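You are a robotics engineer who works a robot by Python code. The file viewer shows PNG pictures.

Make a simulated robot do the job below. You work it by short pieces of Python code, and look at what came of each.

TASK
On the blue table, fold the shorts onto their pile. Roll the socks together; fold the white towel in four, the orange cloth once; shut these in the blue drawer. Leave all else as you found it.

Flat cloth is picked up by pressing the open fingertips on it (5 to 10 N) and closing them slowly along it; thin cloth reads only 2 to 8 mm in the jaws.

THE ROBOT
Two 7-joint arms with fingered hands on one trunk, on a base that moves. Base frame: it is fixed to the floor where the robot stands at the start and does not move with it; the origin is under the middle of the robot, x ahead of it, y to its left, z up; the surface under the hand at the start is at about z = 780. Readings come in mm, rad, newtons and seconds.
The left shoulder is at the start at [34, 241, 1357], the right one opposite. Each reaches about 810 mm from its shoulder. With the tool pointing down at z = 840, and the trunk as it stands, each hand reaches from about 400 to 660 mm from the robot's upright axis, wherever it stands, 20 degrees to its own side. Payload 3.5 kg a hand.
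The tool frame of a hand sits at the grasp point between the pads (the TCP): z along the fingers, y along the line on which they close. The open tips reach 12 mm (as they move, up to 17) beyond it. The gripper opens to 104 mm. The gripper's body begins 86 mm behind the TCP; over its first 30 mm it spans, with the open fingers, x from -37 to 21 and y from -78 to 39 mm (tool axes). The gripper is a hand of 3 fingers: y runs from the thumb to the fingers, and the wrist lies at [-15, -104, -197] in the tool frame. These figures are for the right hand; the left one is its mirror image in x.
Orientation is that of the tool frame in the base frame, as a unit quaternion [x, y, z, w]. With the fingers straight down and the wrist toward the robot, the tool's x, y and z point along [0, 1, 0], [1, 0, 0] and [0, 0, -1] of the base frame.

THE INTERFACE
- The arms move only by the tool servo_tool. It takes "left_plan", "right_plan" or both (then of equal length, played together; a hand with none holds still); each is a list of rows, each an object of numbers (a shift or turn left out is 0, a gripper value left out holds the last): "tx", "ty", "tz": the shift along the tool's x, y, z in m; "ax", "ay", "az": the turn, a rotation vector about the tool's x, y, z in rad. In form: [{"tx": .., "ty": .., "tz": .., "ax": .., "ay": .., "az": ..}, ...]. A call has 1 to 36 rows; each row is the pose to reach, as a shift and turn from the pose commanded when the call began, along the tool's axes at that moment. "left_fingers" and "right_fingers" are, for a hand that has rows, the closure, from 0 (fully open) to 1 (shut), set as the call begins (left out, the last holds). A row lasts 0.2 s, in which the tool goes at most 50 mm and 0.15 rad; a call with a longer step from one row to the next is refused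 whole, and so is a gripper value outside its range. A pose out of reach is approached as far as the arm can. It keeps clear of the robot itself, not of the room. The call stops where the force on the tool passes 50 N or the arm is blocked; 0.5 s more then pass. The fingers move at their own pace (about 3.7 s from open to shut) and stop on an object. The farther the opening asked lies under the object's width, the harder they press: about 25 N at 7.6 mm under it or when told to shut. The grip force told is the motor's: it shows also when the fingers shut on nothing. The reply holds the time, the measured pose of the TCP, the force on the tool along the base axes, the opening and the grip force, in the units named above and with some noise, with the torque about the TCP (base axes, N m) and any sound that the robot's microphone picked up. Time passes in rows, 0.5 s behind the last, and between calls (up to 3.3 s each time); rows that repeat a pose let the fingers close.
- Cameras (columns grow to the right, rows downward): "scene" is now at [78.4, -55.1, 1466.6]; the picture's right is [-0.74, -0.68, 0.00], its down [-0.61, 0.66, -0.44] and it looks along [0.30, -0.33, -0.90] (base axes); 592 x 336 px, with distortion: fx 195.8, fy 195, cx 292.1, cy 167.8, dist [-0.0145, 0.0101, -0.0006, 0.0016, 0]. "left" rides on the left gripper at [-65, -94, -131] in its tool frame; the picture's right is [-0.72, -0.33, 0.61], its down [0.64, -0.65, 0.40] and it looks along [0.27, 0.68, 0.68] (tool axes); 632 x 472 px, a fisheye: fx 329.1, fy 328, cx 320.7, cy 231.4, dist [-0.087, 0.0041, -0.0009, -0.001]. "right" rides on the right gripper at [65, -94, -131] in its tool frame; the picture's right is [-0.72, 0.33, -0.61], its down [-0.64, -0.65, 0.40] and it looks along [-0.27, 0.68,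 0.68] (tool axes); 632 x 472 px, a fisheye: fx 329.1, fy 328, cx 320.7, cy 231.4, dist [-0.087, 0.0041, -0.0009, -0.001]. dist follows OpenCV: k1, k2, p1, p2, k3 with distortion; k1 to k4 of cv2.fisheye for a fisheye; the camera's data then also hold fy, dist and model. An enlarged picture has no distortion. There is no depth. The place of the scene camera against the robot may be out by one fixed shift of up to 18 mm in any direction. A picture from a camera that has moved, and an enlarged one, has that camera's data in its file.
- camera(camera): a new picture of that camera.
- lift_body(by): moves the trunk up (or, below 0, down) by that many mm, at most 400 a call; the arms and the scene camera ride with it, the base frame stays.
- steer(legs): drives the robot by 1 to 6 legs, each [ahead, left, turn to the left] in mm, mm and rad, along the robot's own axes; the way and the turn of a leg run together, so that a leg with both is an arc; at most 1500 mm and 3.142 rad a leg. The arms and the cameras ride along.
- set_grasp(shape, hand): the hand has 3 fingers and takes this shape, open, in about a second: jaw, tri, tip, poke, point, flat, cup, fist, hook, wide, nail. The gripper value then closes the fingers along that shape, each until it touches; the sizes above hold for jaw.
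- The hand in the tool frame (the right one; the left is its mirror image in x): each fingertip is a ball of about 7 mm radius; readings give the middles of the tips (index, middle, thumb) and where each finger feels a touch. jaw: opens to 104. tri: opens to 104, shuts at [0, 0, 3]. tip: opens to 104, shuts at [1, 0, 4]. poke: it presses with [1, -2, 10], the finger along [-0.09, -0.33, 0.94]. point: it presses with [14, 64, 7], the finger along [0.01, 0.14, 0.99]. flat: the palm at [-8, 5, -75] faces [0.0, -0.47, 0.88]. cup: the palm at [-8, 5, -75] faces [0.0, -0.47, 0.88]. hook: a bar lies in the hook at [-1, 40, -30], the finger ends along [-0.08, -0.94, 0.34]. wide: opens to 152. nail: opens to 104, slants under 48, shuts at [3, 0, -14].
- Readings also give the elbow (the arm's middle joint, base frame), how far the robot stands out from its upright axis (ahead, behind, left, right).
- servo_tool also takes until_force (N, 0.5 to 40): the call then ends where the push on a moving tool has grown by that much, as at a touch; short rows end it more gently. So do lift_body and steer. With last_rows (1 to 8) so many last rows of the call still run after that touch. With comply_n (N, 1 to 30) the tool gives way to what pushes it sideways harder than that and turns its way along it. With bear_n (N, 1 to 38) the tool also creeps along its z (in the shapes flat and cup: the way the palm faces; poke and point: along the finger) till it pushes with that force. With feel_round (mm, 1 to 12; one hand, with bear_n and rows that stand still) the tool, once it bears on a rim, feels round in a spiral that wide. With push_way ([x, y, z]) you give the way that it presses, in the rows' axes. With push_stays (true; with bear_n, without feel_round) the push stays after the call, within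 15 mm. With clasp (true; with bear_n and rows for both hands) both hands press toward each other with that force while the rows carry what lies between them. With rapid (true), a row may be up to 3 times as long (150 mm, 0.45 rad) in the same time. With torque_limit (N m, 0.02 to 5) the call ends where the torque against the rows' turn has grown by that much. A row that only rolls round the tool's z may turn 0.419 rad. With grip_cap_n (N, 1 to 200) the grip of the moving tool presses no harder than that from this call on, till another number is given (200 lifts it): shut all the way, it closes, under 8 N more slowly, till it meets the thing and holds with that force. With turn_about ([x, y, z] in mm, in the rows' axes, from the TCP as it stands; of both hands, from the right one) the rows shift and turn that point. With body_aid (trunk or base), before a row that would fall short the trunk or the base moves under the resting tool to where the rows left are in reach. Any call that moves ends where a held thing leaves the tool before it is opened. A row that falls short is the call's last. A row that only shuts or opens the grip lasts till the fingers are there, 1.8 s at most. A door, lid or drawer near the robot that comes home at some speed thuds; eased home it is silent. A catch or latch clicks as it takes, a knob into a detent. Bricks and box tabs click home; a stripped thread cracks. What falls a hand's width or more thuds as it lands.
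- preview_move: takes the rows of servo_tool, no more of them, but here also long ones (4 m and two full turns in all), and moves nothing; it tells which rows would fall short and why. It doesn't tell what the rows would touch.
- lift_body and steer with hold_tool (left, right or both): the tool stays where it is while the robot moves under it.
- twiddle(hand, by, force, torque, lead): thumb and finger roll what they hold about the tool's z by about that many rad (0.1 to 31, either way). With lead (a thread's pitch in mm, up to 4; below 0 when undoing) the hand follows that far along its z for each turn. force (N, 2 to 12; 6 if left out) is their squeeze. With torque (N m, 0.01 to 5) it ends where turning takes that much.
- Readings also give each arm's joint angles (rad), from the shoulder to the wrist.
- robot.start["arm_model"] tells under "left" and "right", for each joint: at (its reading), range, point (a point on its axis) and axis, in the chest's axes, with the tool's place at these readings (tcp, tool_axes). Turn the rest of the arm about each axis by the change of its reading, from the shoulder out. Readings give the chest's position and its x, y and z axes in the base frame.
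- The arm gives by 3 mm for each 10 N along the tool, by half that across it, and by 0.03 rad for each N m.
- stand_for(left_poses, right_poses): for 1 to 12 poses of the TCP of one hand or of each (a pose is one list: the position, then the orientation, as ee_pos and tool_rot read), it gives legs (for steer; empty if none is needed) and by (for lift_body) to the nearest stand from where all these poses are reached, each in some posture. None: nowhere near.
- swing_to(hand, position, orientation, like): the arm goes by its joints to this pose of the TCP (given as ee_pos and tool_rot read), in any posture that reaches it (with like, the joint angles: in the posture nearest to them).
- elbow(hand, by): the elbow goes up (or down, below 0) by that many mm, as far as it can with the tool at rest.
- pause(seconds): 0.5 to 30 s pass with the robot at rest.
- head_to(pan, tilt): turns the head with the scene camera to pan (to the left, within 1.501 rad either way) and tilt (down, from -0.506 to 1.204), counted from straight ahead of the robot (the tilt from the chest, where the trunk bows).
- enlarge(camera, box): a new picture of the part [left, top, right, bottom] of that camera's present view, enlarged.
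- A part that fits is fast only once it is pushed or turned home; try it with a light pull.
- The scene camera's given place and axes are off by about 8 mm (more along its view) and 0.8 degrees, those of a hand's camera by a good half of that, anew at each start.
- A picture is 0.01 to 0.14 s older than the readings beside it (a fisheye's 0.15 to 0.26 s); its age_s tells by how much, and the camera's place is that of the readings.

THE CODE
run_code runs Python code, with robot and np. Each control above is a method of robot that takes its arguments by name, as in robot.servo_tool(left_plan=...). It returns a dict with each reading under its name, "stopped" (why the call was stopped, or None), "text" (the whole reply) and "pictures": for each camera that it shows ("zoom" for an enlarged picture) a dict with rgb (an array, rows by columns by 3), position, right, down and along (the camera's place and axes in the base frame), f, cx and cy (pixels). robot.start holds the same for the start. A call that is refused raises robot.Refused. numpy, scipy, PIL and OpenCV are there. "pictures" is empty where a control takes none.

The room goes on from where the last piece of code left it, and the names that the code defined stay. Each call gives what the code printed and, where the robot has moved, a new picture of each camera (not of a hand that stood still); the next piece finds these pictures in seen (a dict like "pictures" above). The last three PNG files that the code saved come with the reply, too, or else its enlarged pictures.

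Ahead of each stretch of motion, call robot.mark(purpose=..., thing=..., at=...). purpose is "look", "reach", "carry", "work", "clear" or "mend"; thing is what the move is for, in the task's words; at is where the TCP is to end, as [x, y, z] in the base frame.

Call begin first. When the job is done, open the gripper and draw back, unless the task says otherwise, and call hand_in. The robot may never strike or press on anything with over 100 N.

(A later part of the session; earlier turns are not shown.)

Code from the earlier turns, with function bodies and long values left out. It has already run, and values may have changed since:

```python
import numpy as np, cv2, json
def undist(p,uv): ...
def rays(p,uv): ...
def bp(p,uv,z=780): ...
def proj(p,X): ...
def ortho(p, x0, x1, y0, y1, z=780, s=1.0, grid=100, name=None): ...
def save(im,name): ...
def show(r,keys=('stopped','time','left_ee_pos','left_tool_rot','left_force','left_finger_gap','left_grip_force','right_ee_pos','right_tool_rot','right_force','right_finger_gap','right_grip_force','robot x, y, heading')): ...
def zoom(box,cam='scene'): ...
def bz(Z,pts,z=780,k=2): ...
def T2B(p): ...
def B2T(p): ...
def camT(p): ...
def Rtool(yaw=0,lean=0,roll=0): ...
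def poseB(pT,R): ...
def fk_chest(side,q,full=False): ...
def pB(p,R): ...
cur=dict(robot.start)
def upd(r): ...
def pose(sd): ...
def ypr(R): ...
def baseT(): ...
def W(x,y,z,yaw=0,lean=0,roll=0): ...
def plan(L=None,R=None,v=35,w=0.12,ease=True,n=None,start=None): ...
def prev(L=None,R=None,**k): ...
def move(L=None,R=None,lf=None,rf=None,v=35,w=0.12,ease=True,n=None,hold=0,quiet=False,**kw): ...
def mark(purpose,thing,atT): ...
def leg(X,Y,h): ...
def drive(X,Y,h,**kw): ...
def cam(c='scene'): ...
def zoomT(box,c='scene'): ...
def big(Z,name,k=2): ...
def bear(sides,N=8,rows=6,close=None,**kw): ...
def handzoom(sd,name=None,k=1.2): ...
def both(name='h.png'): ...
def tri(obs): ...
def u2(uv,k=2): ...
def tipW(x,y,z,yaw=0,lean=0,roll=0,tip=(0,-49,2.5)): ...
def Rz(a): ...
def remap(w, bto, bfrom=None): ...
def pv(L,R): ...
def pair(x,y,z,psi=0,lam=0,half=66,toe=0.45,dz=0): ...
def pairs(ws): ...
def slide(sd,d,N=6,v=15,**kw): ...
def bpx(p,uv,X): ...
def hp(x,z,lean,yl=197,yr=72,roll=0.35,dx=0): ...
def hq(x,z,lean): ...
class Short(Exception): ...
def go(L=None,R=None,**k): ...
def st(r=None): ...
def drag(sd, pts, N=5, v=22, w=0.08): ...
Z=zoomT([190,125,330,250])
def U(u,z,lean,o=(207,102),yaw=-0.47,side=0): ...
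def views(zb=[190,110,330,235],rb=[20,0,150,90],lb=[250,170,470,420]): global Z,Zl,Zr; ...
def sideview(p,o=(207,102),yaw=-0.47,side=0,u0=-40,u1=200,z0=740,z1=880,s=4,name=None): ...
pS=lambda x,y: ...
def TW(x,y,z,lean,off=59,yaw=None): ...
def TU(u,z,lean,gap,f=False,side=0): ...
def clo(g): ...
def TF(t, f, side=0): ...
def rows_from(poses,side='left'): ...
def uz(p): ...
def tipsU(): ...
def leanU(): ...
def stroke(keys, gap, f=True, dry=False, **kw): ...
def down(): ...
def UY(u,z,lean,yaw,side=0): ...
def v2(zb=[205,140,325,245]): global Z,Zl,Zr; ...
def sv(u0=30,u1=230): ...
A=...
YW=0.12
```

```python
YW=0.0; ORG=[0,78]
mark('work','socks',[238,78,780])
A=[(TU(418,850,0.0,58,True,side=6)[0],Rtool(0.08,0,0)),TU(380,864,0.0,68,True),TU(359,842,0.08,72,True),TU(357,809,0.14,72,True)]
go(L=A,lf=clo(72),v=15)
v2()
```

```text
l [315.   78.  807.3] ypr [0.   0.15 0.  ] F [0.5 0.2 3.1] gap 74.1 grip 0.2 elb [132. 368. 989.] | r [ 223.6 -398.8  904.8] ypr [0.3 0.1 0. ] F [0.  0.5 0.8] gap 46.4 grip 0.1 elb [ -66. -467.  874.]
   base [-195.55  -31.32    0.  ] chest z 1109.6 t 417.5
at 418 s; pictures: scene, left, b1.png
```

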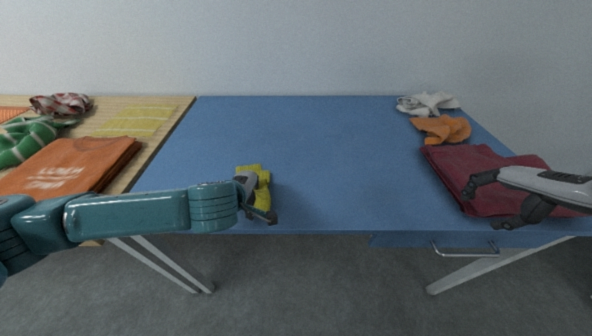

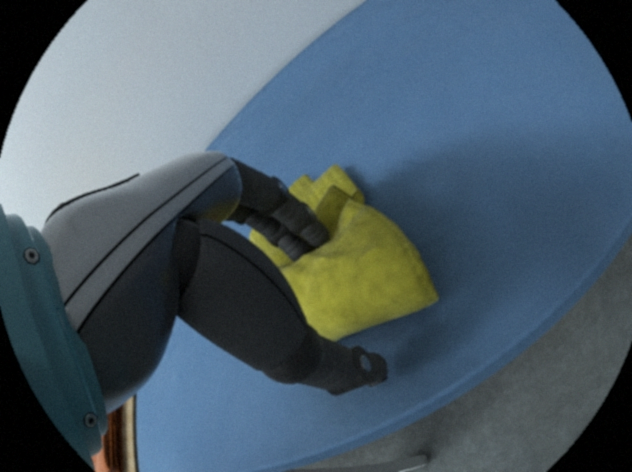

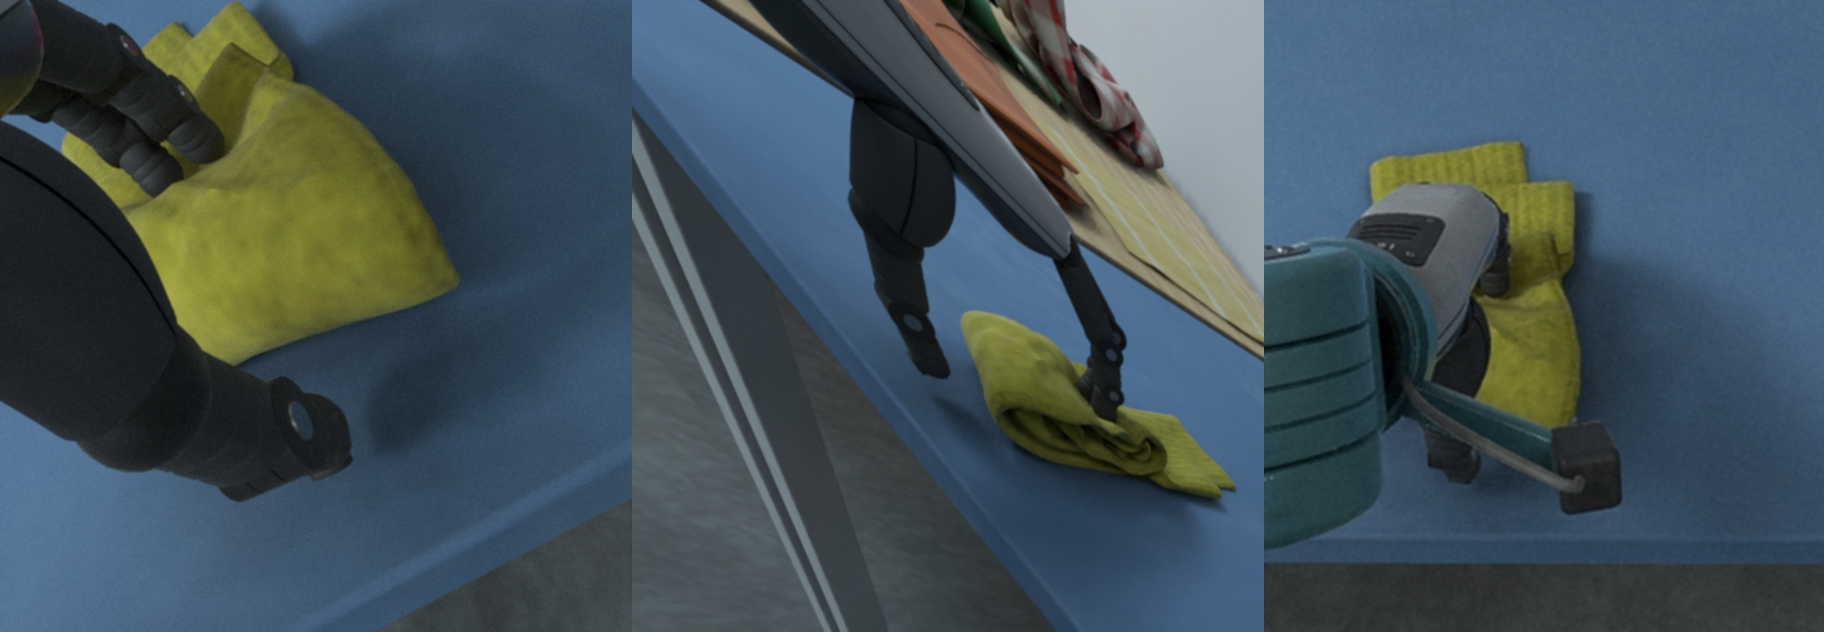

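```python
print(tipsU())
K=[(0.4,354,809,0.15),(1.2,328,809,0.17),(1.8,303,809,0.35),(2.4,279,809,0.7),(3.2,260,809,1.0)]
stroke(K,52,bear_n=3.5,push_way=down())
v2([205,160,325,265])
```

```text
(array([271.09680944, 798.13857193,  -0.12650872]), array([359.09048534, 810.12704135,   0.07249442]))
other tip: 275,798 277,798 278,799 277,800 270,799 262,799 255,797 247,792 240,787 234,781 230,773 227,767 225,762 224,759 223,756 223,753
STOPPED: stopped in row 15 (left hand): the held thing left the tool; the commanded pose is now the measured one
  >> stopped in row 15 (left hand): the held thing left the tool; the commanded pose is now the measured one
l [245.5  78.5 787.8] ypr [-0.    0.84  0.  ] F [0.6 2.1 0.3] gap 52.4 grip 0.1 elb [ 73. 362. 909.] | r [ 223.6 -398.7  904.9] ypr [0.3 0.1 0. ] F [0.1 0.7 0.6] gap 46.4 grip 0.1 elb [ -66. -467.  874.]
   base [-195.55  -31.32    0.  ] chest z 1109.6 t 421.9
tips [array([225., 761.,   1.]), array([271., 810.,   0.])]
at 422 s; pictures: scene, left, b1.png
```

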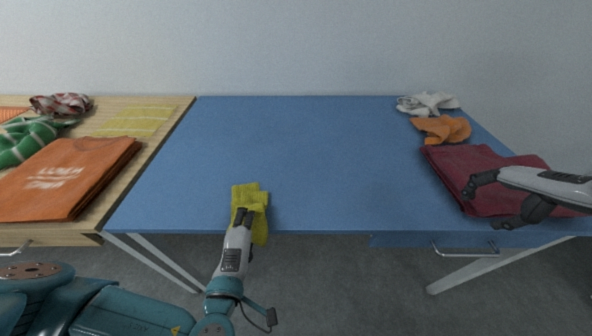

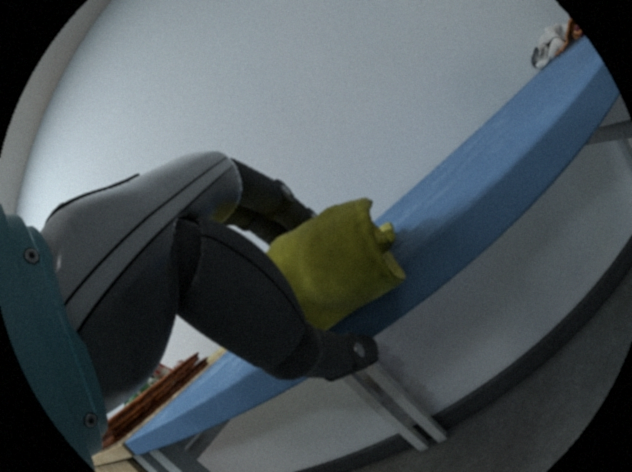

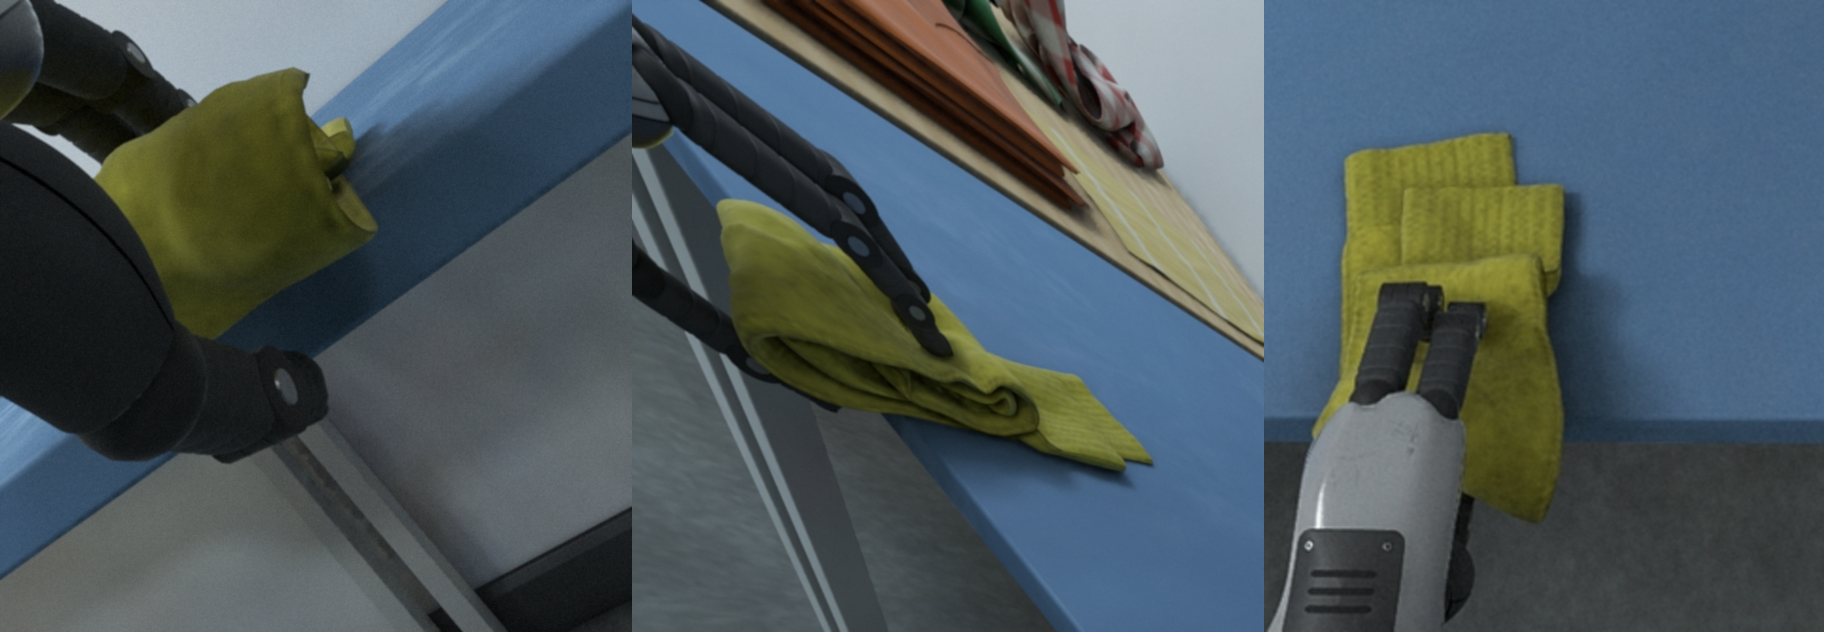

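```python
stroke([(0.6,262,811,0.74),(1.0,261,816,0.73),(1.4,262,820,0.9),(2.2,262,822,1.12)],0,grip_cap_n=8)
print(cur['left_fingertips'])
v2([205,160,325,265])
```

```text
other tip: 223,767 222,773 224,778 227,784 231,791 237,795 244,799 248,803 252,808 254,809 255,809
l [255.7  78.  816.5] ypr [-0.01  1.11  0.01] F [ 1.7  2.  -1.9] gap 3.0 grip 7.5 elb [ 50. 361. 889.] | r [ 223.8 -398.7  904.8] ypr [0.3 0.1 0. ] F [0.1 0.4 0.3] gap 46.4 grip 0.0 elb [ -66. -467.  874.]
   base [-195.55  -31.32    0.  ] chest z 1109.6 t 425.0
tips [array([254., 807.,   0.]), array([263., 822.,   0.])]
[[-7.9, 2.9, 4.0], [11.0, 5.7, 5.0], [0.5, -19.5, 4.0]]
at 426 s; pictures: scene, left, b1.png
```

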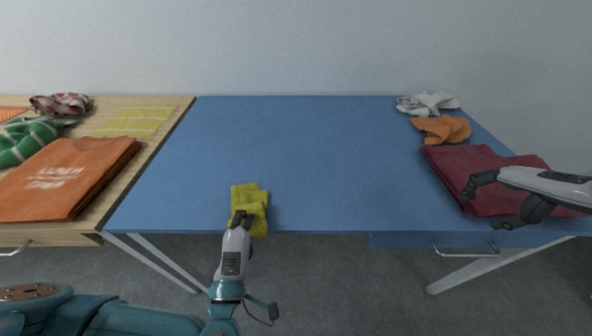

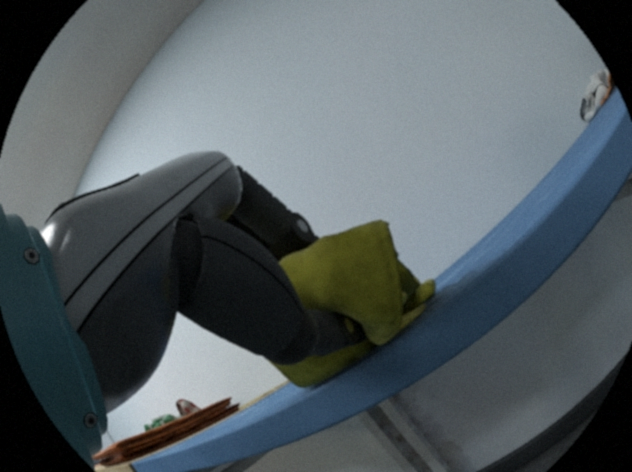

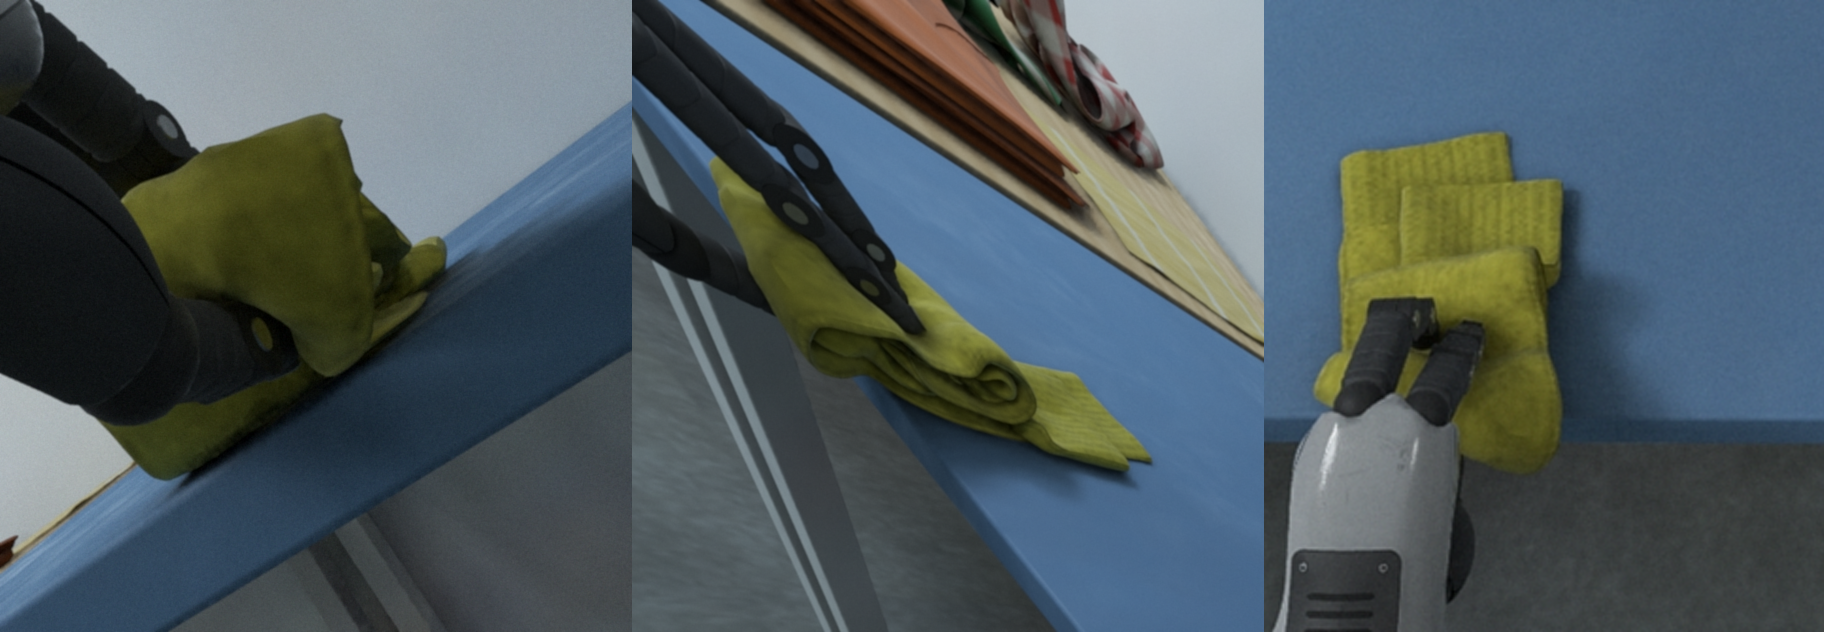

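```python
A=[W(274,78,833,0,0.7),W(298,78,848,0,0.2),W(322,78,856,0,-0.35),W(341,78,851,0,-0.75),W(346,78,839,0,-0.92)]
mark('work','socks',A[-1][0]); go(L=A,v=14,w=0.125)
v2(); sv(240,460)
```

```text
l [346.2  77.6 840. ] ypr [-0.   -0.91  0.  ] F [-0.3 -1.3  1.4] gap 1.5 grip 7.5 elb [ 199.  235. 1040.] | r [ 223.6 -398.7  904.9] ypr [0.3 0.1 0. ] F [ 0.8 -0.   0.8] gap 46.4 grip 0.0 elb [ -65. -468.  874.]
   base [-195.55  -31.32    0.  ] chest z 1108.9 t 430.4
at 432 s; pictures: scene, left, b1.png, sv.png
```

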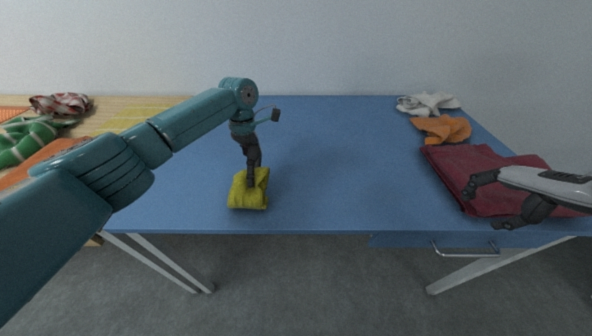

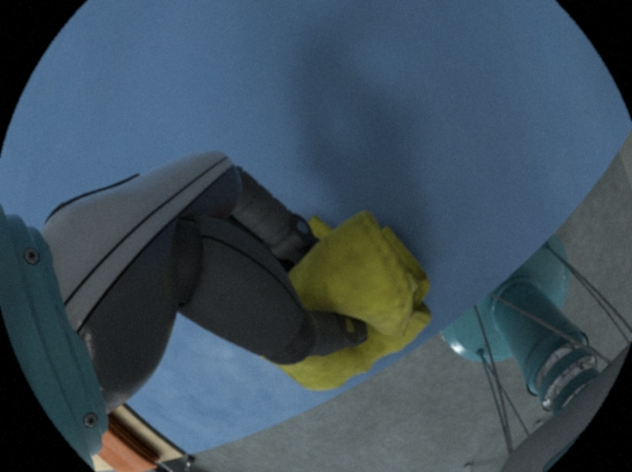

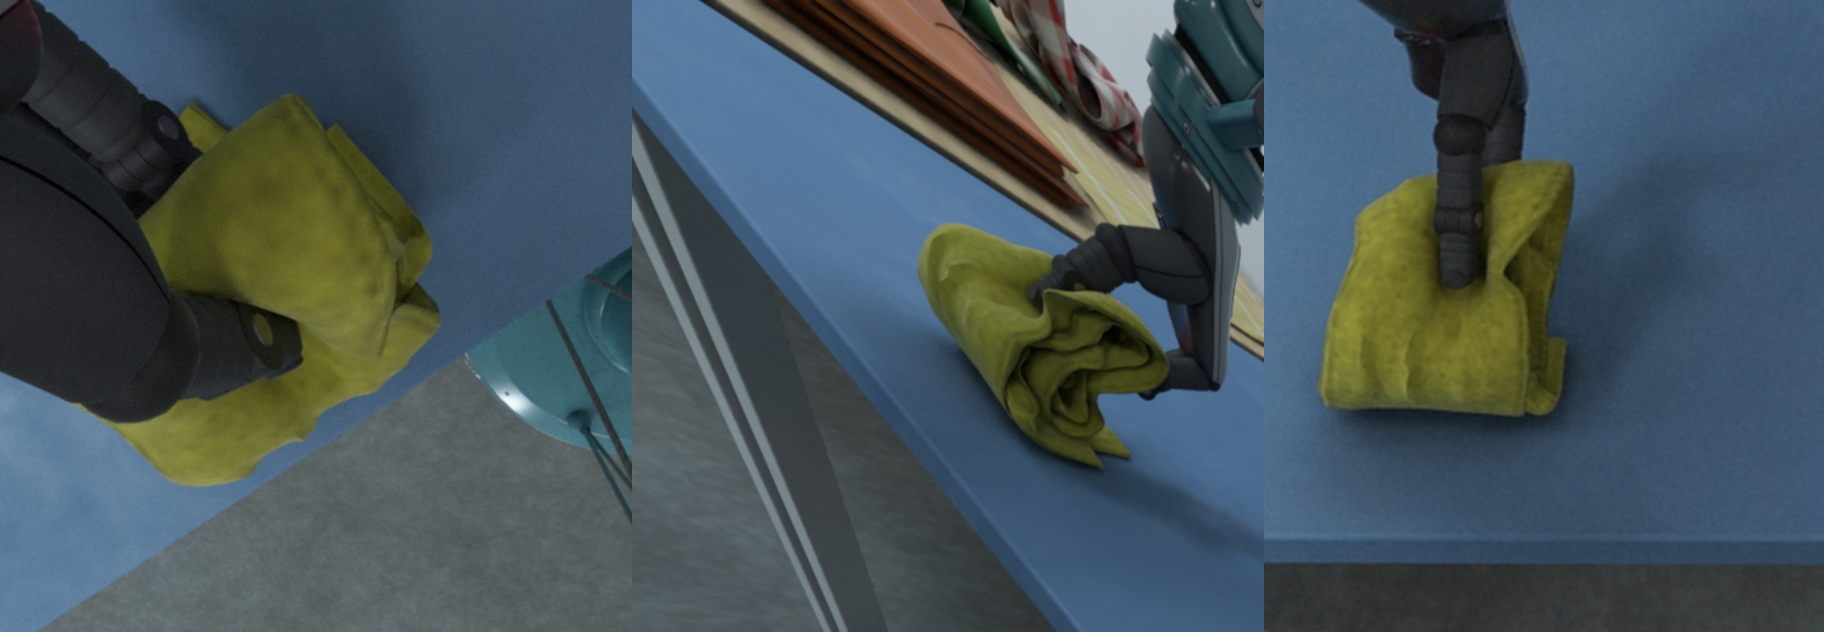

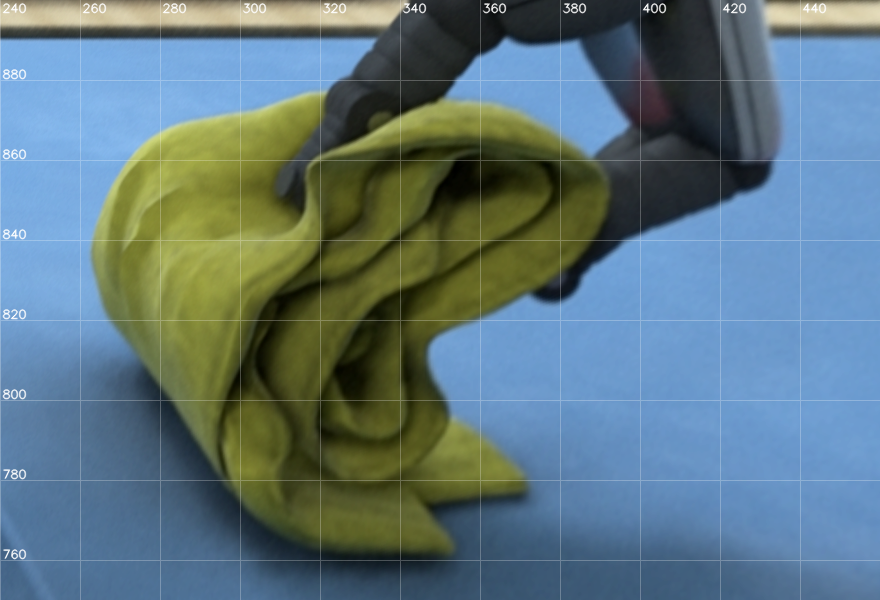

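```python
Zt=zoomT([385,80,485,150]); big(Zt,'t.png')
print(cur['base'] if 'base' in cur else [k for k in cur])
for k in cur:
    if 'stand' in k or 'chest' in k or 'trunk' in k: print(k,cur[k])
```

```text
['stopped', 'text', 'time', 'left_ee_pos', 'left_tool_rot', 'left_force', 'left_ft_torque', 'left_finger_gap', 'left_grip_force', 'left_shape', 'left_fingertips', 'left_joint angles', 'left_elbow', 'right_ee_pos', 'right_tool_rot', 'right_force', 'right_ft_torque', 'right_finger_gap', 'right_grip_force', 'right_shape', 'right_fingertips', 'right_joint angles', 'right_elbow', 'trunk travel left (down, up)', 'robot x, y, heading', 'stands out', 'chest position', 'chest axes', 'head pan, tilt', 'pictures', 'arm_model', "left joints allow a turn about the tool's z of", "right joints allow a turn about the tool's z of", 'left_mean force', 'right_mean force', 'right hand out of reach, approached as far as the arm can', 'cut short', 'stopped in row 5 (left hand)', 'left hand out of reach, approached as far as the arm can', 'stopped in row 15 (left hand)']
trunk travel left (down, up) [-204.0, 551.0]
stands out [690.0, 240.0, 340.0, 510.0]
chest position [-120.5, 9.3, 1108.9]
chest axes [[0.9148, -0.34, -0.2181], [0.3483, 0.9374, -0.0001], [0.2045, -0.0759, 0.9759]]
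at 436 s; pictures: t.png
```

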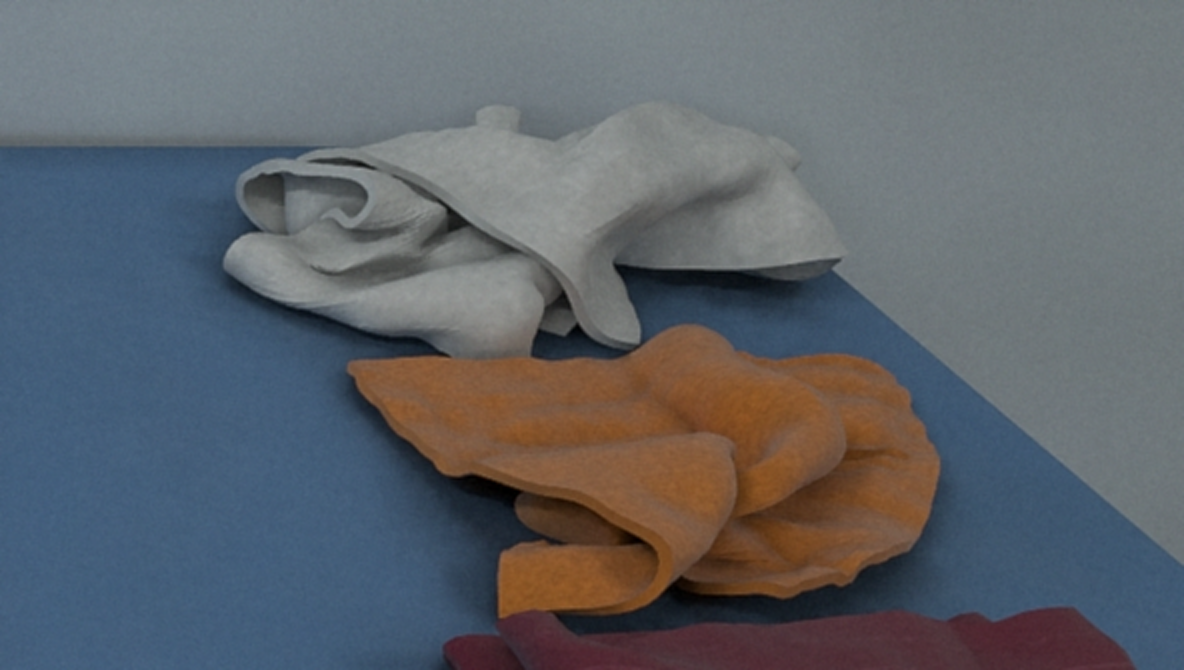

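```python
mark('carry','socks',[350,-385,839])
go(L=[W(340,78,895,0,-0.88)],v=18)
drive(-25,-420,0)
upd(robot.head_to(pan=0.0,tilt=0.8)) if False else None
Zl=zoomT([200,130,520,470],'left'); save(Zl['rgb'],'b1.png')
```

```text
l [340.   78.3 895. ] ypr [ 0.   -0.89 -0.  ] F [-0.5 -1.   0.4] gap 1.5 grip 7.7 elb [ 201.  258. 1075.] | r [ 223.8 -398.6  904.8] ypr [0.3 0.1 0. ] F [0.4 0.3 0.8] gap 46.4 grip 0.1 elb [ -65. -467.  874.]
   base [-195.55  -31.32    0.  ] chest z 1109.3 t 438.1
l [ 507.1 -313.5  894.8] ypr [-0.   -0.89 -0.01] F [-0.1 -1.6  1. ] gap 1.5 grip 7.8 elb [ 368. -134. 1074.] | r [ 389.4 -790.3  904.9] ypr [0.3 0.1 0. ] F [0.5 0.6 1. ] gap 46.4 grip 0.1 elb [ 100. -859.  874.]
   base [ -28.06 -423.21   -0.01] chest z 1109.4 t 441.0
at 441 s; pictures: scene, right, left, b1.png
```

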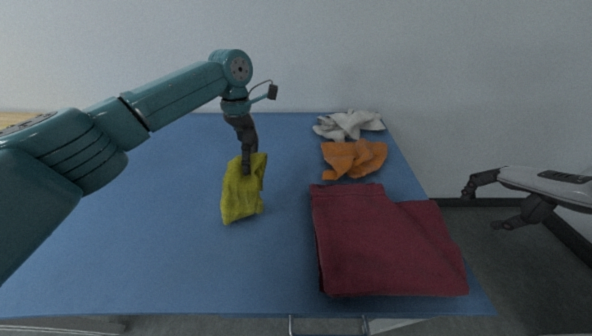

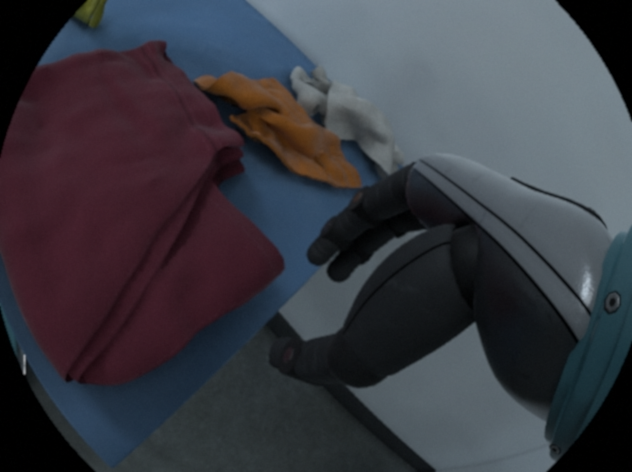

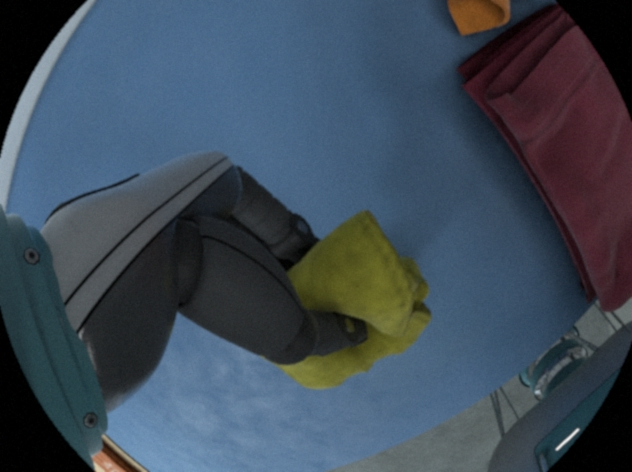

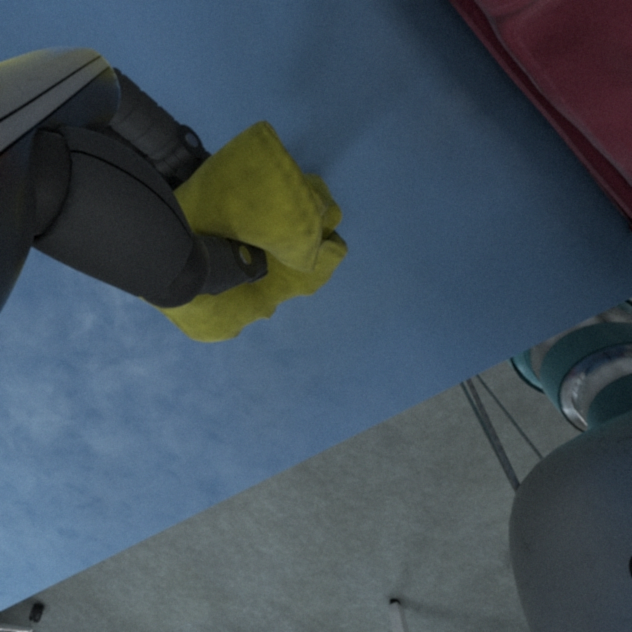

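```python
Zs=zoomT([200,95,500,336])
ortho(Zs,200,1000,-860,-200,z=780,s=1.1,grid=50,name='o.png')
Zk=zoomT([205,145,285,235]); big(Zk,'k.png')
```

```text
at 446 s; pictures: o.png, k.png
```

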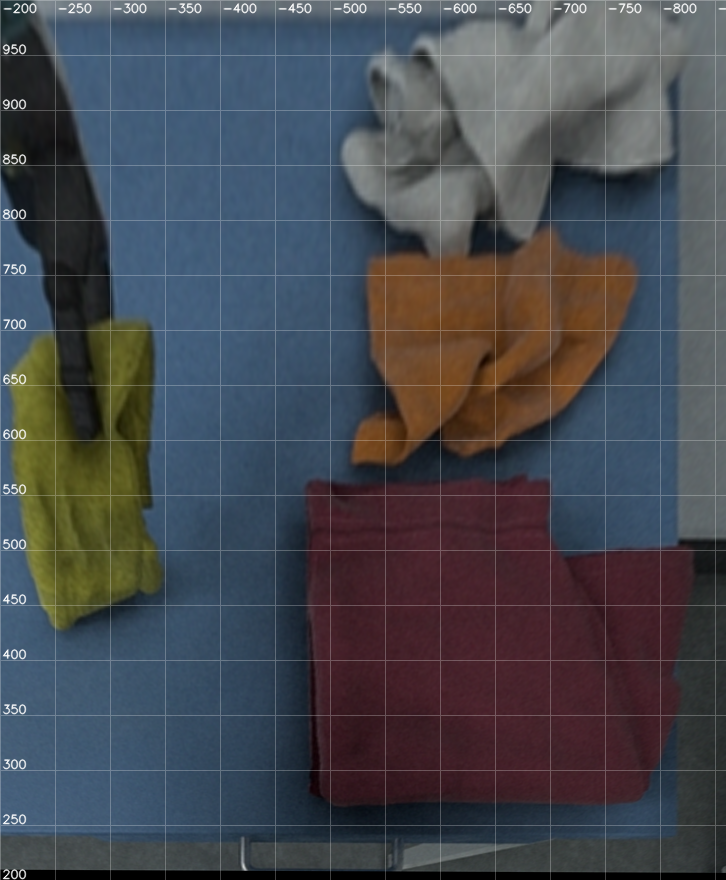

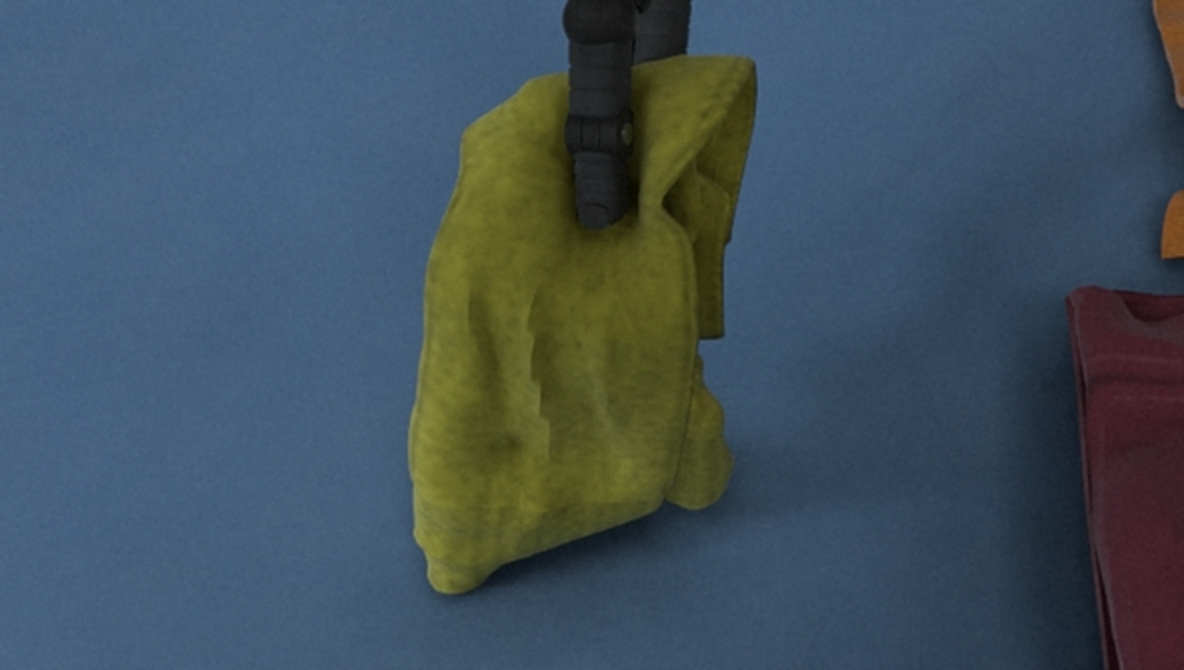

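```python
A=[W(475,-365,897,0,-0.9),W(425,-386,884,0,-0.9),W(385,-387,853,0,-0.92),W(366,-387,838,0,-0.95)]
go(L=A,v=20)
Zk=zoomT([225,170,325,290]); Zl=zoomT([250,170,470,420],'left')
a=cv2.resize(Zk['rgb'],None,fx=632/Zk['rgb'].shape[0],fy=632/Zk['rgb'].shape[0],interpolation=cv2.INTER_CUBIC)
save(np.hstack([Zl['rgb'],a]),'b1.png')
```

```text
l [ 366.  -387.4  838. ] ypr [ 0.   -0.95 -0.  ] F [-0.1 -1.4  1.1] gap 1.5 grip 8.2 elb [ 358. -114. 1040.] | r [ 389.6 -790.9  904.6] ypr [0.29 0.1  0.  ] F [ 0.7 -0.5  0.5] gap 46.4 grip 0.1 elb [  99. -858.  874.]
   base [ -27.79 -423.65   -0.01] chest z 1110.0 t 452.3
at 453 s; pictures: scene, left, b1.png
```

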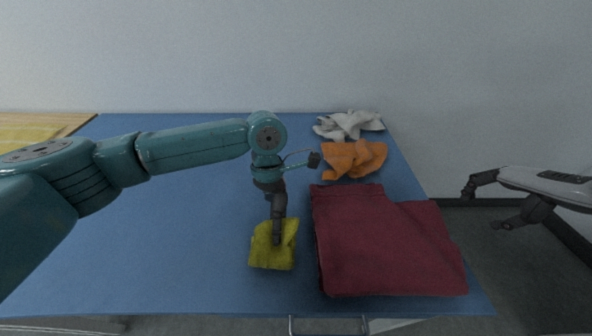

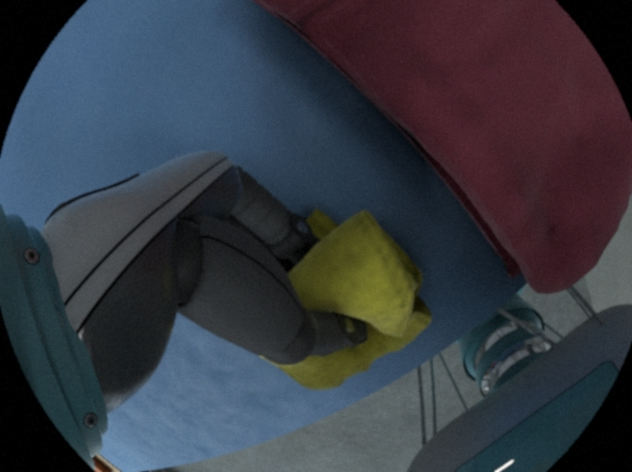

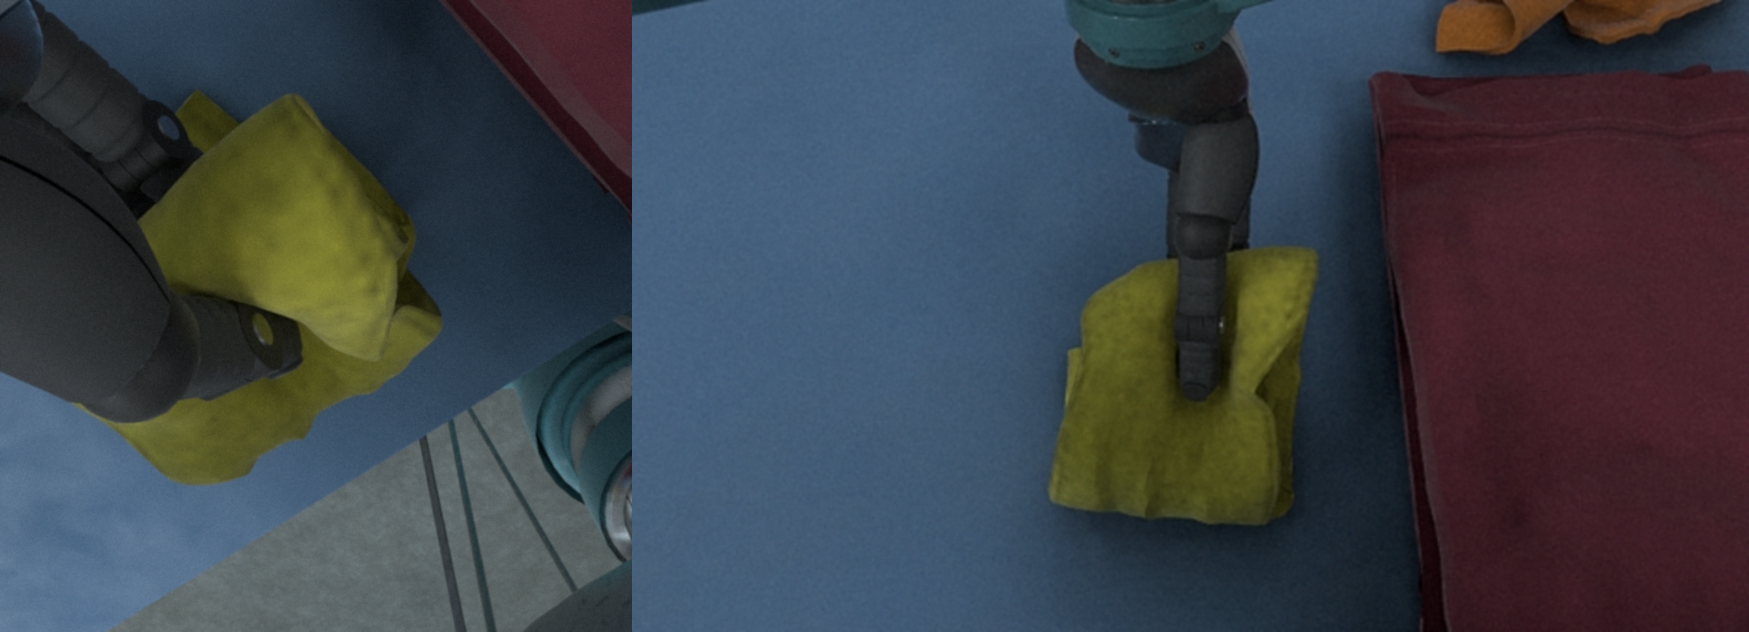

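```python
YW=0.0; ORG=[0,-387]
mark('clear','socks',[415,-387,830])
stroke([(0.4,362,840,-0.75),(0.8,366,835,-0.52),(1.2,369,831,-0.33),(2.3,372,826,-0.12)],62,f=False,grip_cap_n=200)
def v3(zb,lb=[250,170,470,420],c='left'):
    global Z,Zl
    Z=zoomT(zb); Zl=zoomT(lb,c)
    a=cv2.resize(Z['rgb'],None,fx=Zl['rgb'].shape[0]/Z['rgb'].shape[0],fy=Zl['rgb'].shape[0]/Z['rgb'].shape[0],interpolation=cv2.INTER_CUBIC)
    save(np.hstack([Zl['rgb'],a[:Zl['rgb'].shape[0]]]),'b1.png')
v3([225,170,325,290])
```

```text
other tip: 374,825 381,821 390,817 399,815 408,814 416,814 423,814 430,814 437,815 443,815 448,816
l [ 410.9 -387.5  824.1] ypr [ 0.   -0.12 -0.  ] F [-0.4 -0.4  0.4] gap 61.9 grip 0.0 elb [ 356.  -95. 1058.] | r [ 389.5 -791.   904.8] ypr [0.29 0.1  0.  ] F [ 0.3 -0.3  1. ] gap 46.4 grip 0.1 elb [ 100. -859.  874.]
   base [ -27.79 -423.65   -0.01] chest z 1109.5 t 456.2
tips [array([372., 826.,  -1.]), array([448., 816.,  -0.])]
at 456 s; pictures: scene, left, b1.png
```

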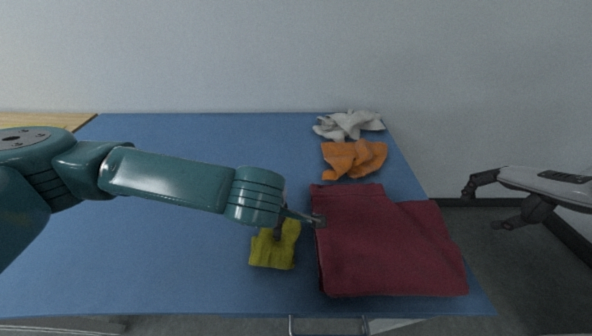

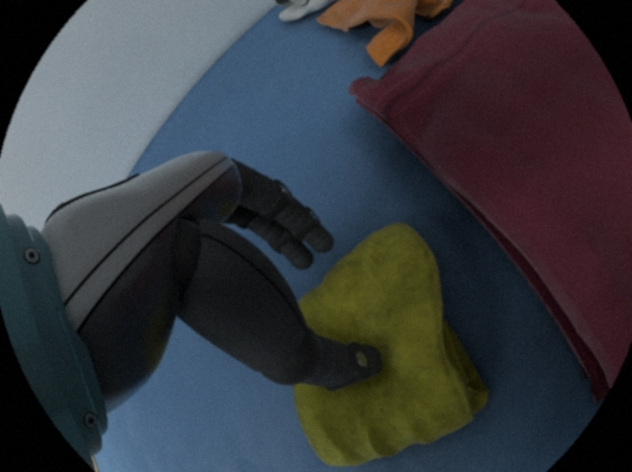

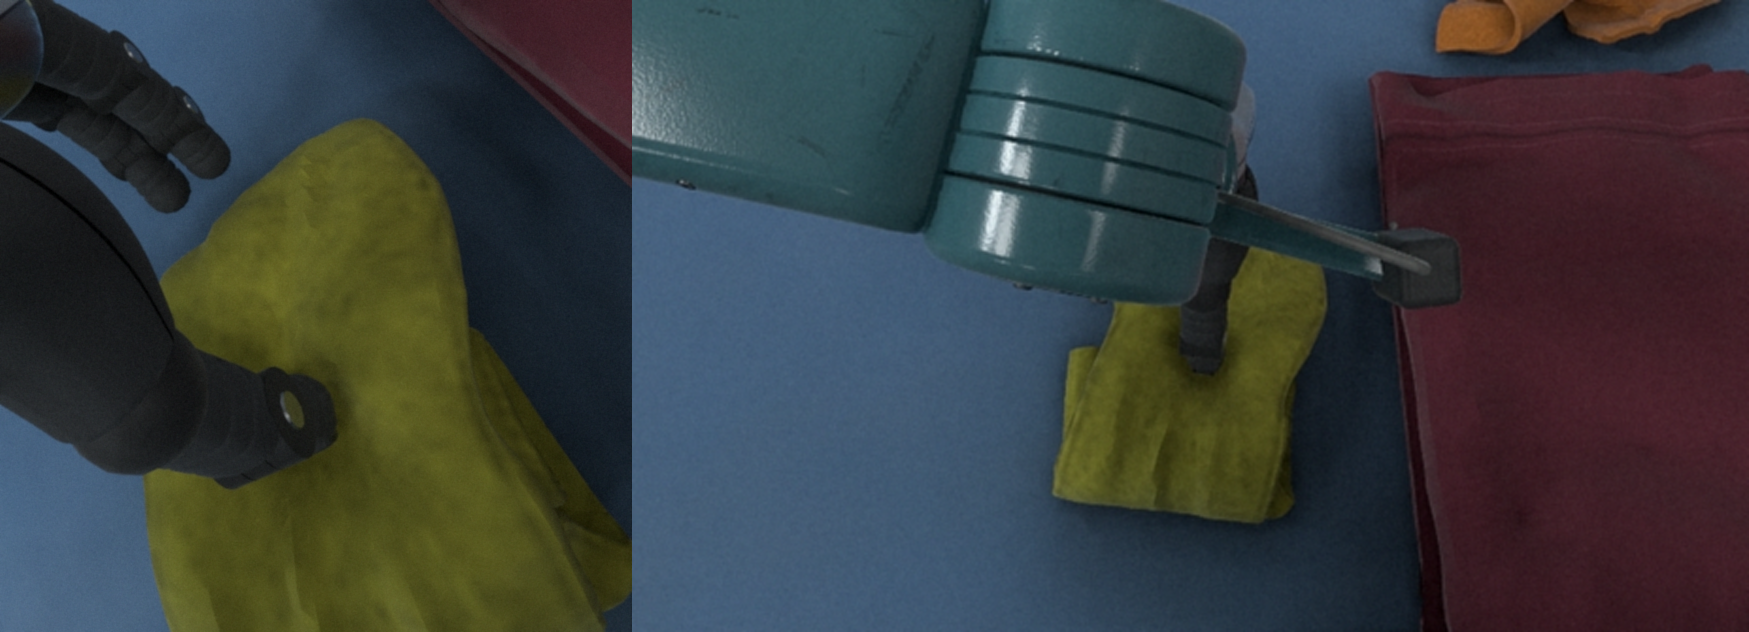

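```python
Zt=zoomT([305,100,395,152]); big(Zt,'t.png')
Zr=zoomT([280,50,420,190],'right'); save(Zr['rgb'],'r.png')
print(Zt['position'],Zr['position'])
```

```text
[ 183.63041022 -425.26443825 1242.1       ] [ 270.15379506 -760.95708618 1026.        ]
at 456 s; pictures: t.png, r.png
```

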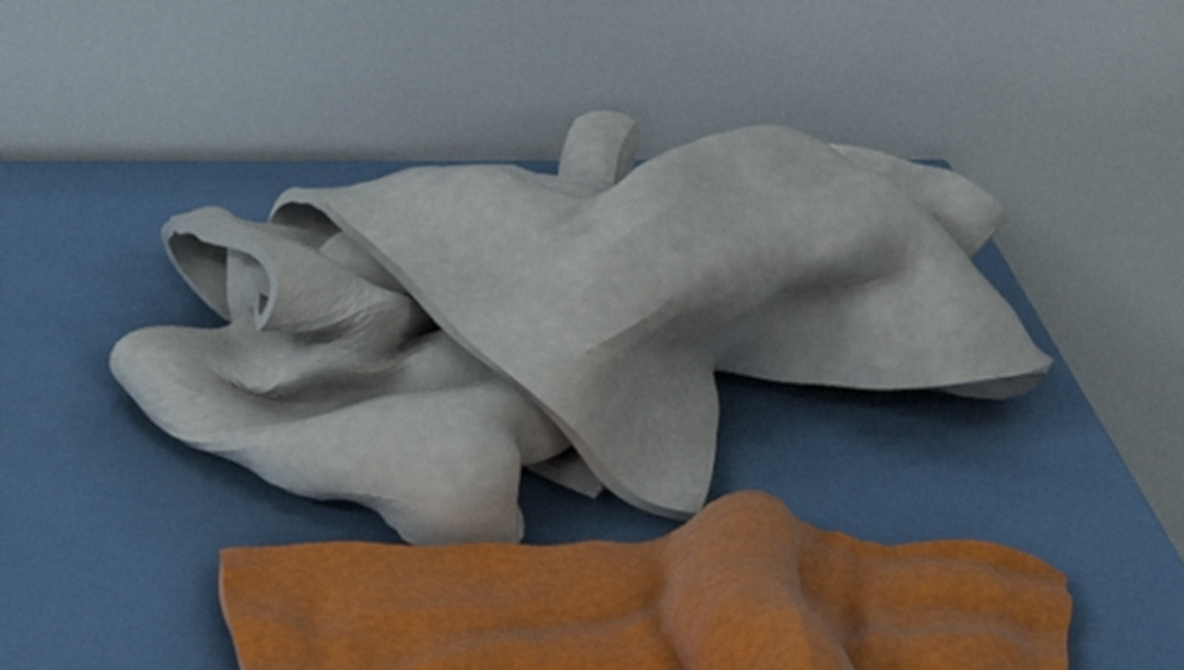

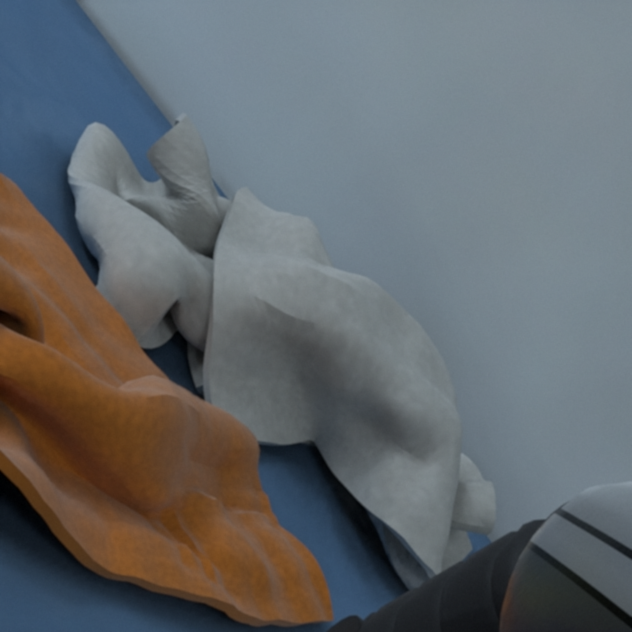

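```python
for n,a,b in [('C2',(1050,362),(440,575)),('crease',(588,352),(255,297)),('edge',(718,372),(314,442)),('buried',(598,492),(198,387)),('topleft',(290,188),(243,188)),('L2',(165,228),(182,115)),('L3',(110,360),(92,123)),('loop',(600,112),(362,276))]:
    print(n,tri([(Zt,u2(a)),(Zr,b)]))
print(bz(Zt,[[695,515],[600,480],[718,420],[550,415]],783),bz(Zt,[[695,515],[600,480],[718,420],[550,415]],805))
print(bz(Zt,[[760,492]],820),bz(Zt,[[222,550],[1068,580]],790))
```

```text
C2 (array([ 801.7, -779.3,  815.3]), [3.0, 3.0])
crease (array([ 772.7, -632.1,  837.5]), [4.1, 4.1])
edge (array([ 820.4, -690.1,  798.3]), [3.7, 3.7])
buried (array([ 766.3, -643.1,  793.3]), [4.4, 4.4])
topleft (array([ 875.3, -562.7,  828.1]), [4.5, 4.5])
L2 (array([ 851.6, -522.5,  831.2]), [1.9, 1.9])
L3 (array([ 816.9, -504.8,  806.8]), [2.6, 2.6])
loop (array([ 853.3, -644.7,  860.6]), [9.6, 9.6])
[[ 775. -678.  783.]
 [ 792. -653.  783.]
 [ 823. -696.  783.]
 [ 826. -645.  783.]] [[ 747. -666.  805.]
 [ 763. -642.  805.]
 [ 792. -683.  805.]
 [ 795. -634.  805.]]
[[ 738. -678.  820.]] [[ 751. -534.  790.]
 [ 736. -773.  790.]]
at 456 s; pictures: none, as the robot has not moved
```

```python
mark('reach','white towel',[745,-680,890])
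L=[W(415,-385,885,0,-0.1),W(430,-300,930,-0.1,0.0),W(440,-220,935,-0.2,0.15)]
R=[W(470,-775,935,0.2,0.2),W(620,-725,930,0.08,0.35),W(740,-685,895,0.0,0.45)]
go(L=L,R=R,rf=clo(36),v=38)
Zr=zoomT([170,170,400,420],'right'); Zt=zoomT([305,100,395,170]); Zk=zoomT([235,200,315,290])
def hs(ims,name,h=632): save(np.hstack([cv2.resize(i['rgb'] if isinstance(i,dict) else i,None,fx=h/(i['rgb'] if isinstance(i,dict) else i).shape[0],fy=h/(i['rgb'] if isinstance(i,dict) else i).shape[0],interpolation=cv2.INTER_CUBIC)[:h] for i in ims]),name)
hs([Zr,Zt],'b1.png'); big(Zk,'k.png')
```

```text
l [ 439.8 -220.1  935.6] ypr [-0.21  0.15  0.01] F [ 0.3  0.3 -0.4] gap 61.6 grip 0.1 elb [ 215.   82. 1105.] | r [ 739.1 -684.7  895.2] ypr [-0.    0.45 -0.  ] F [-0.1  0.4  1.8] gap 37.2 grip 0.1 elb [ 301. -741.  926.]
   base [ -27.79 -423.65   -0.01] chest z 1109.4 t 459.6
at 460 s; pictures: scene, right, left, b1.png, k.png
```

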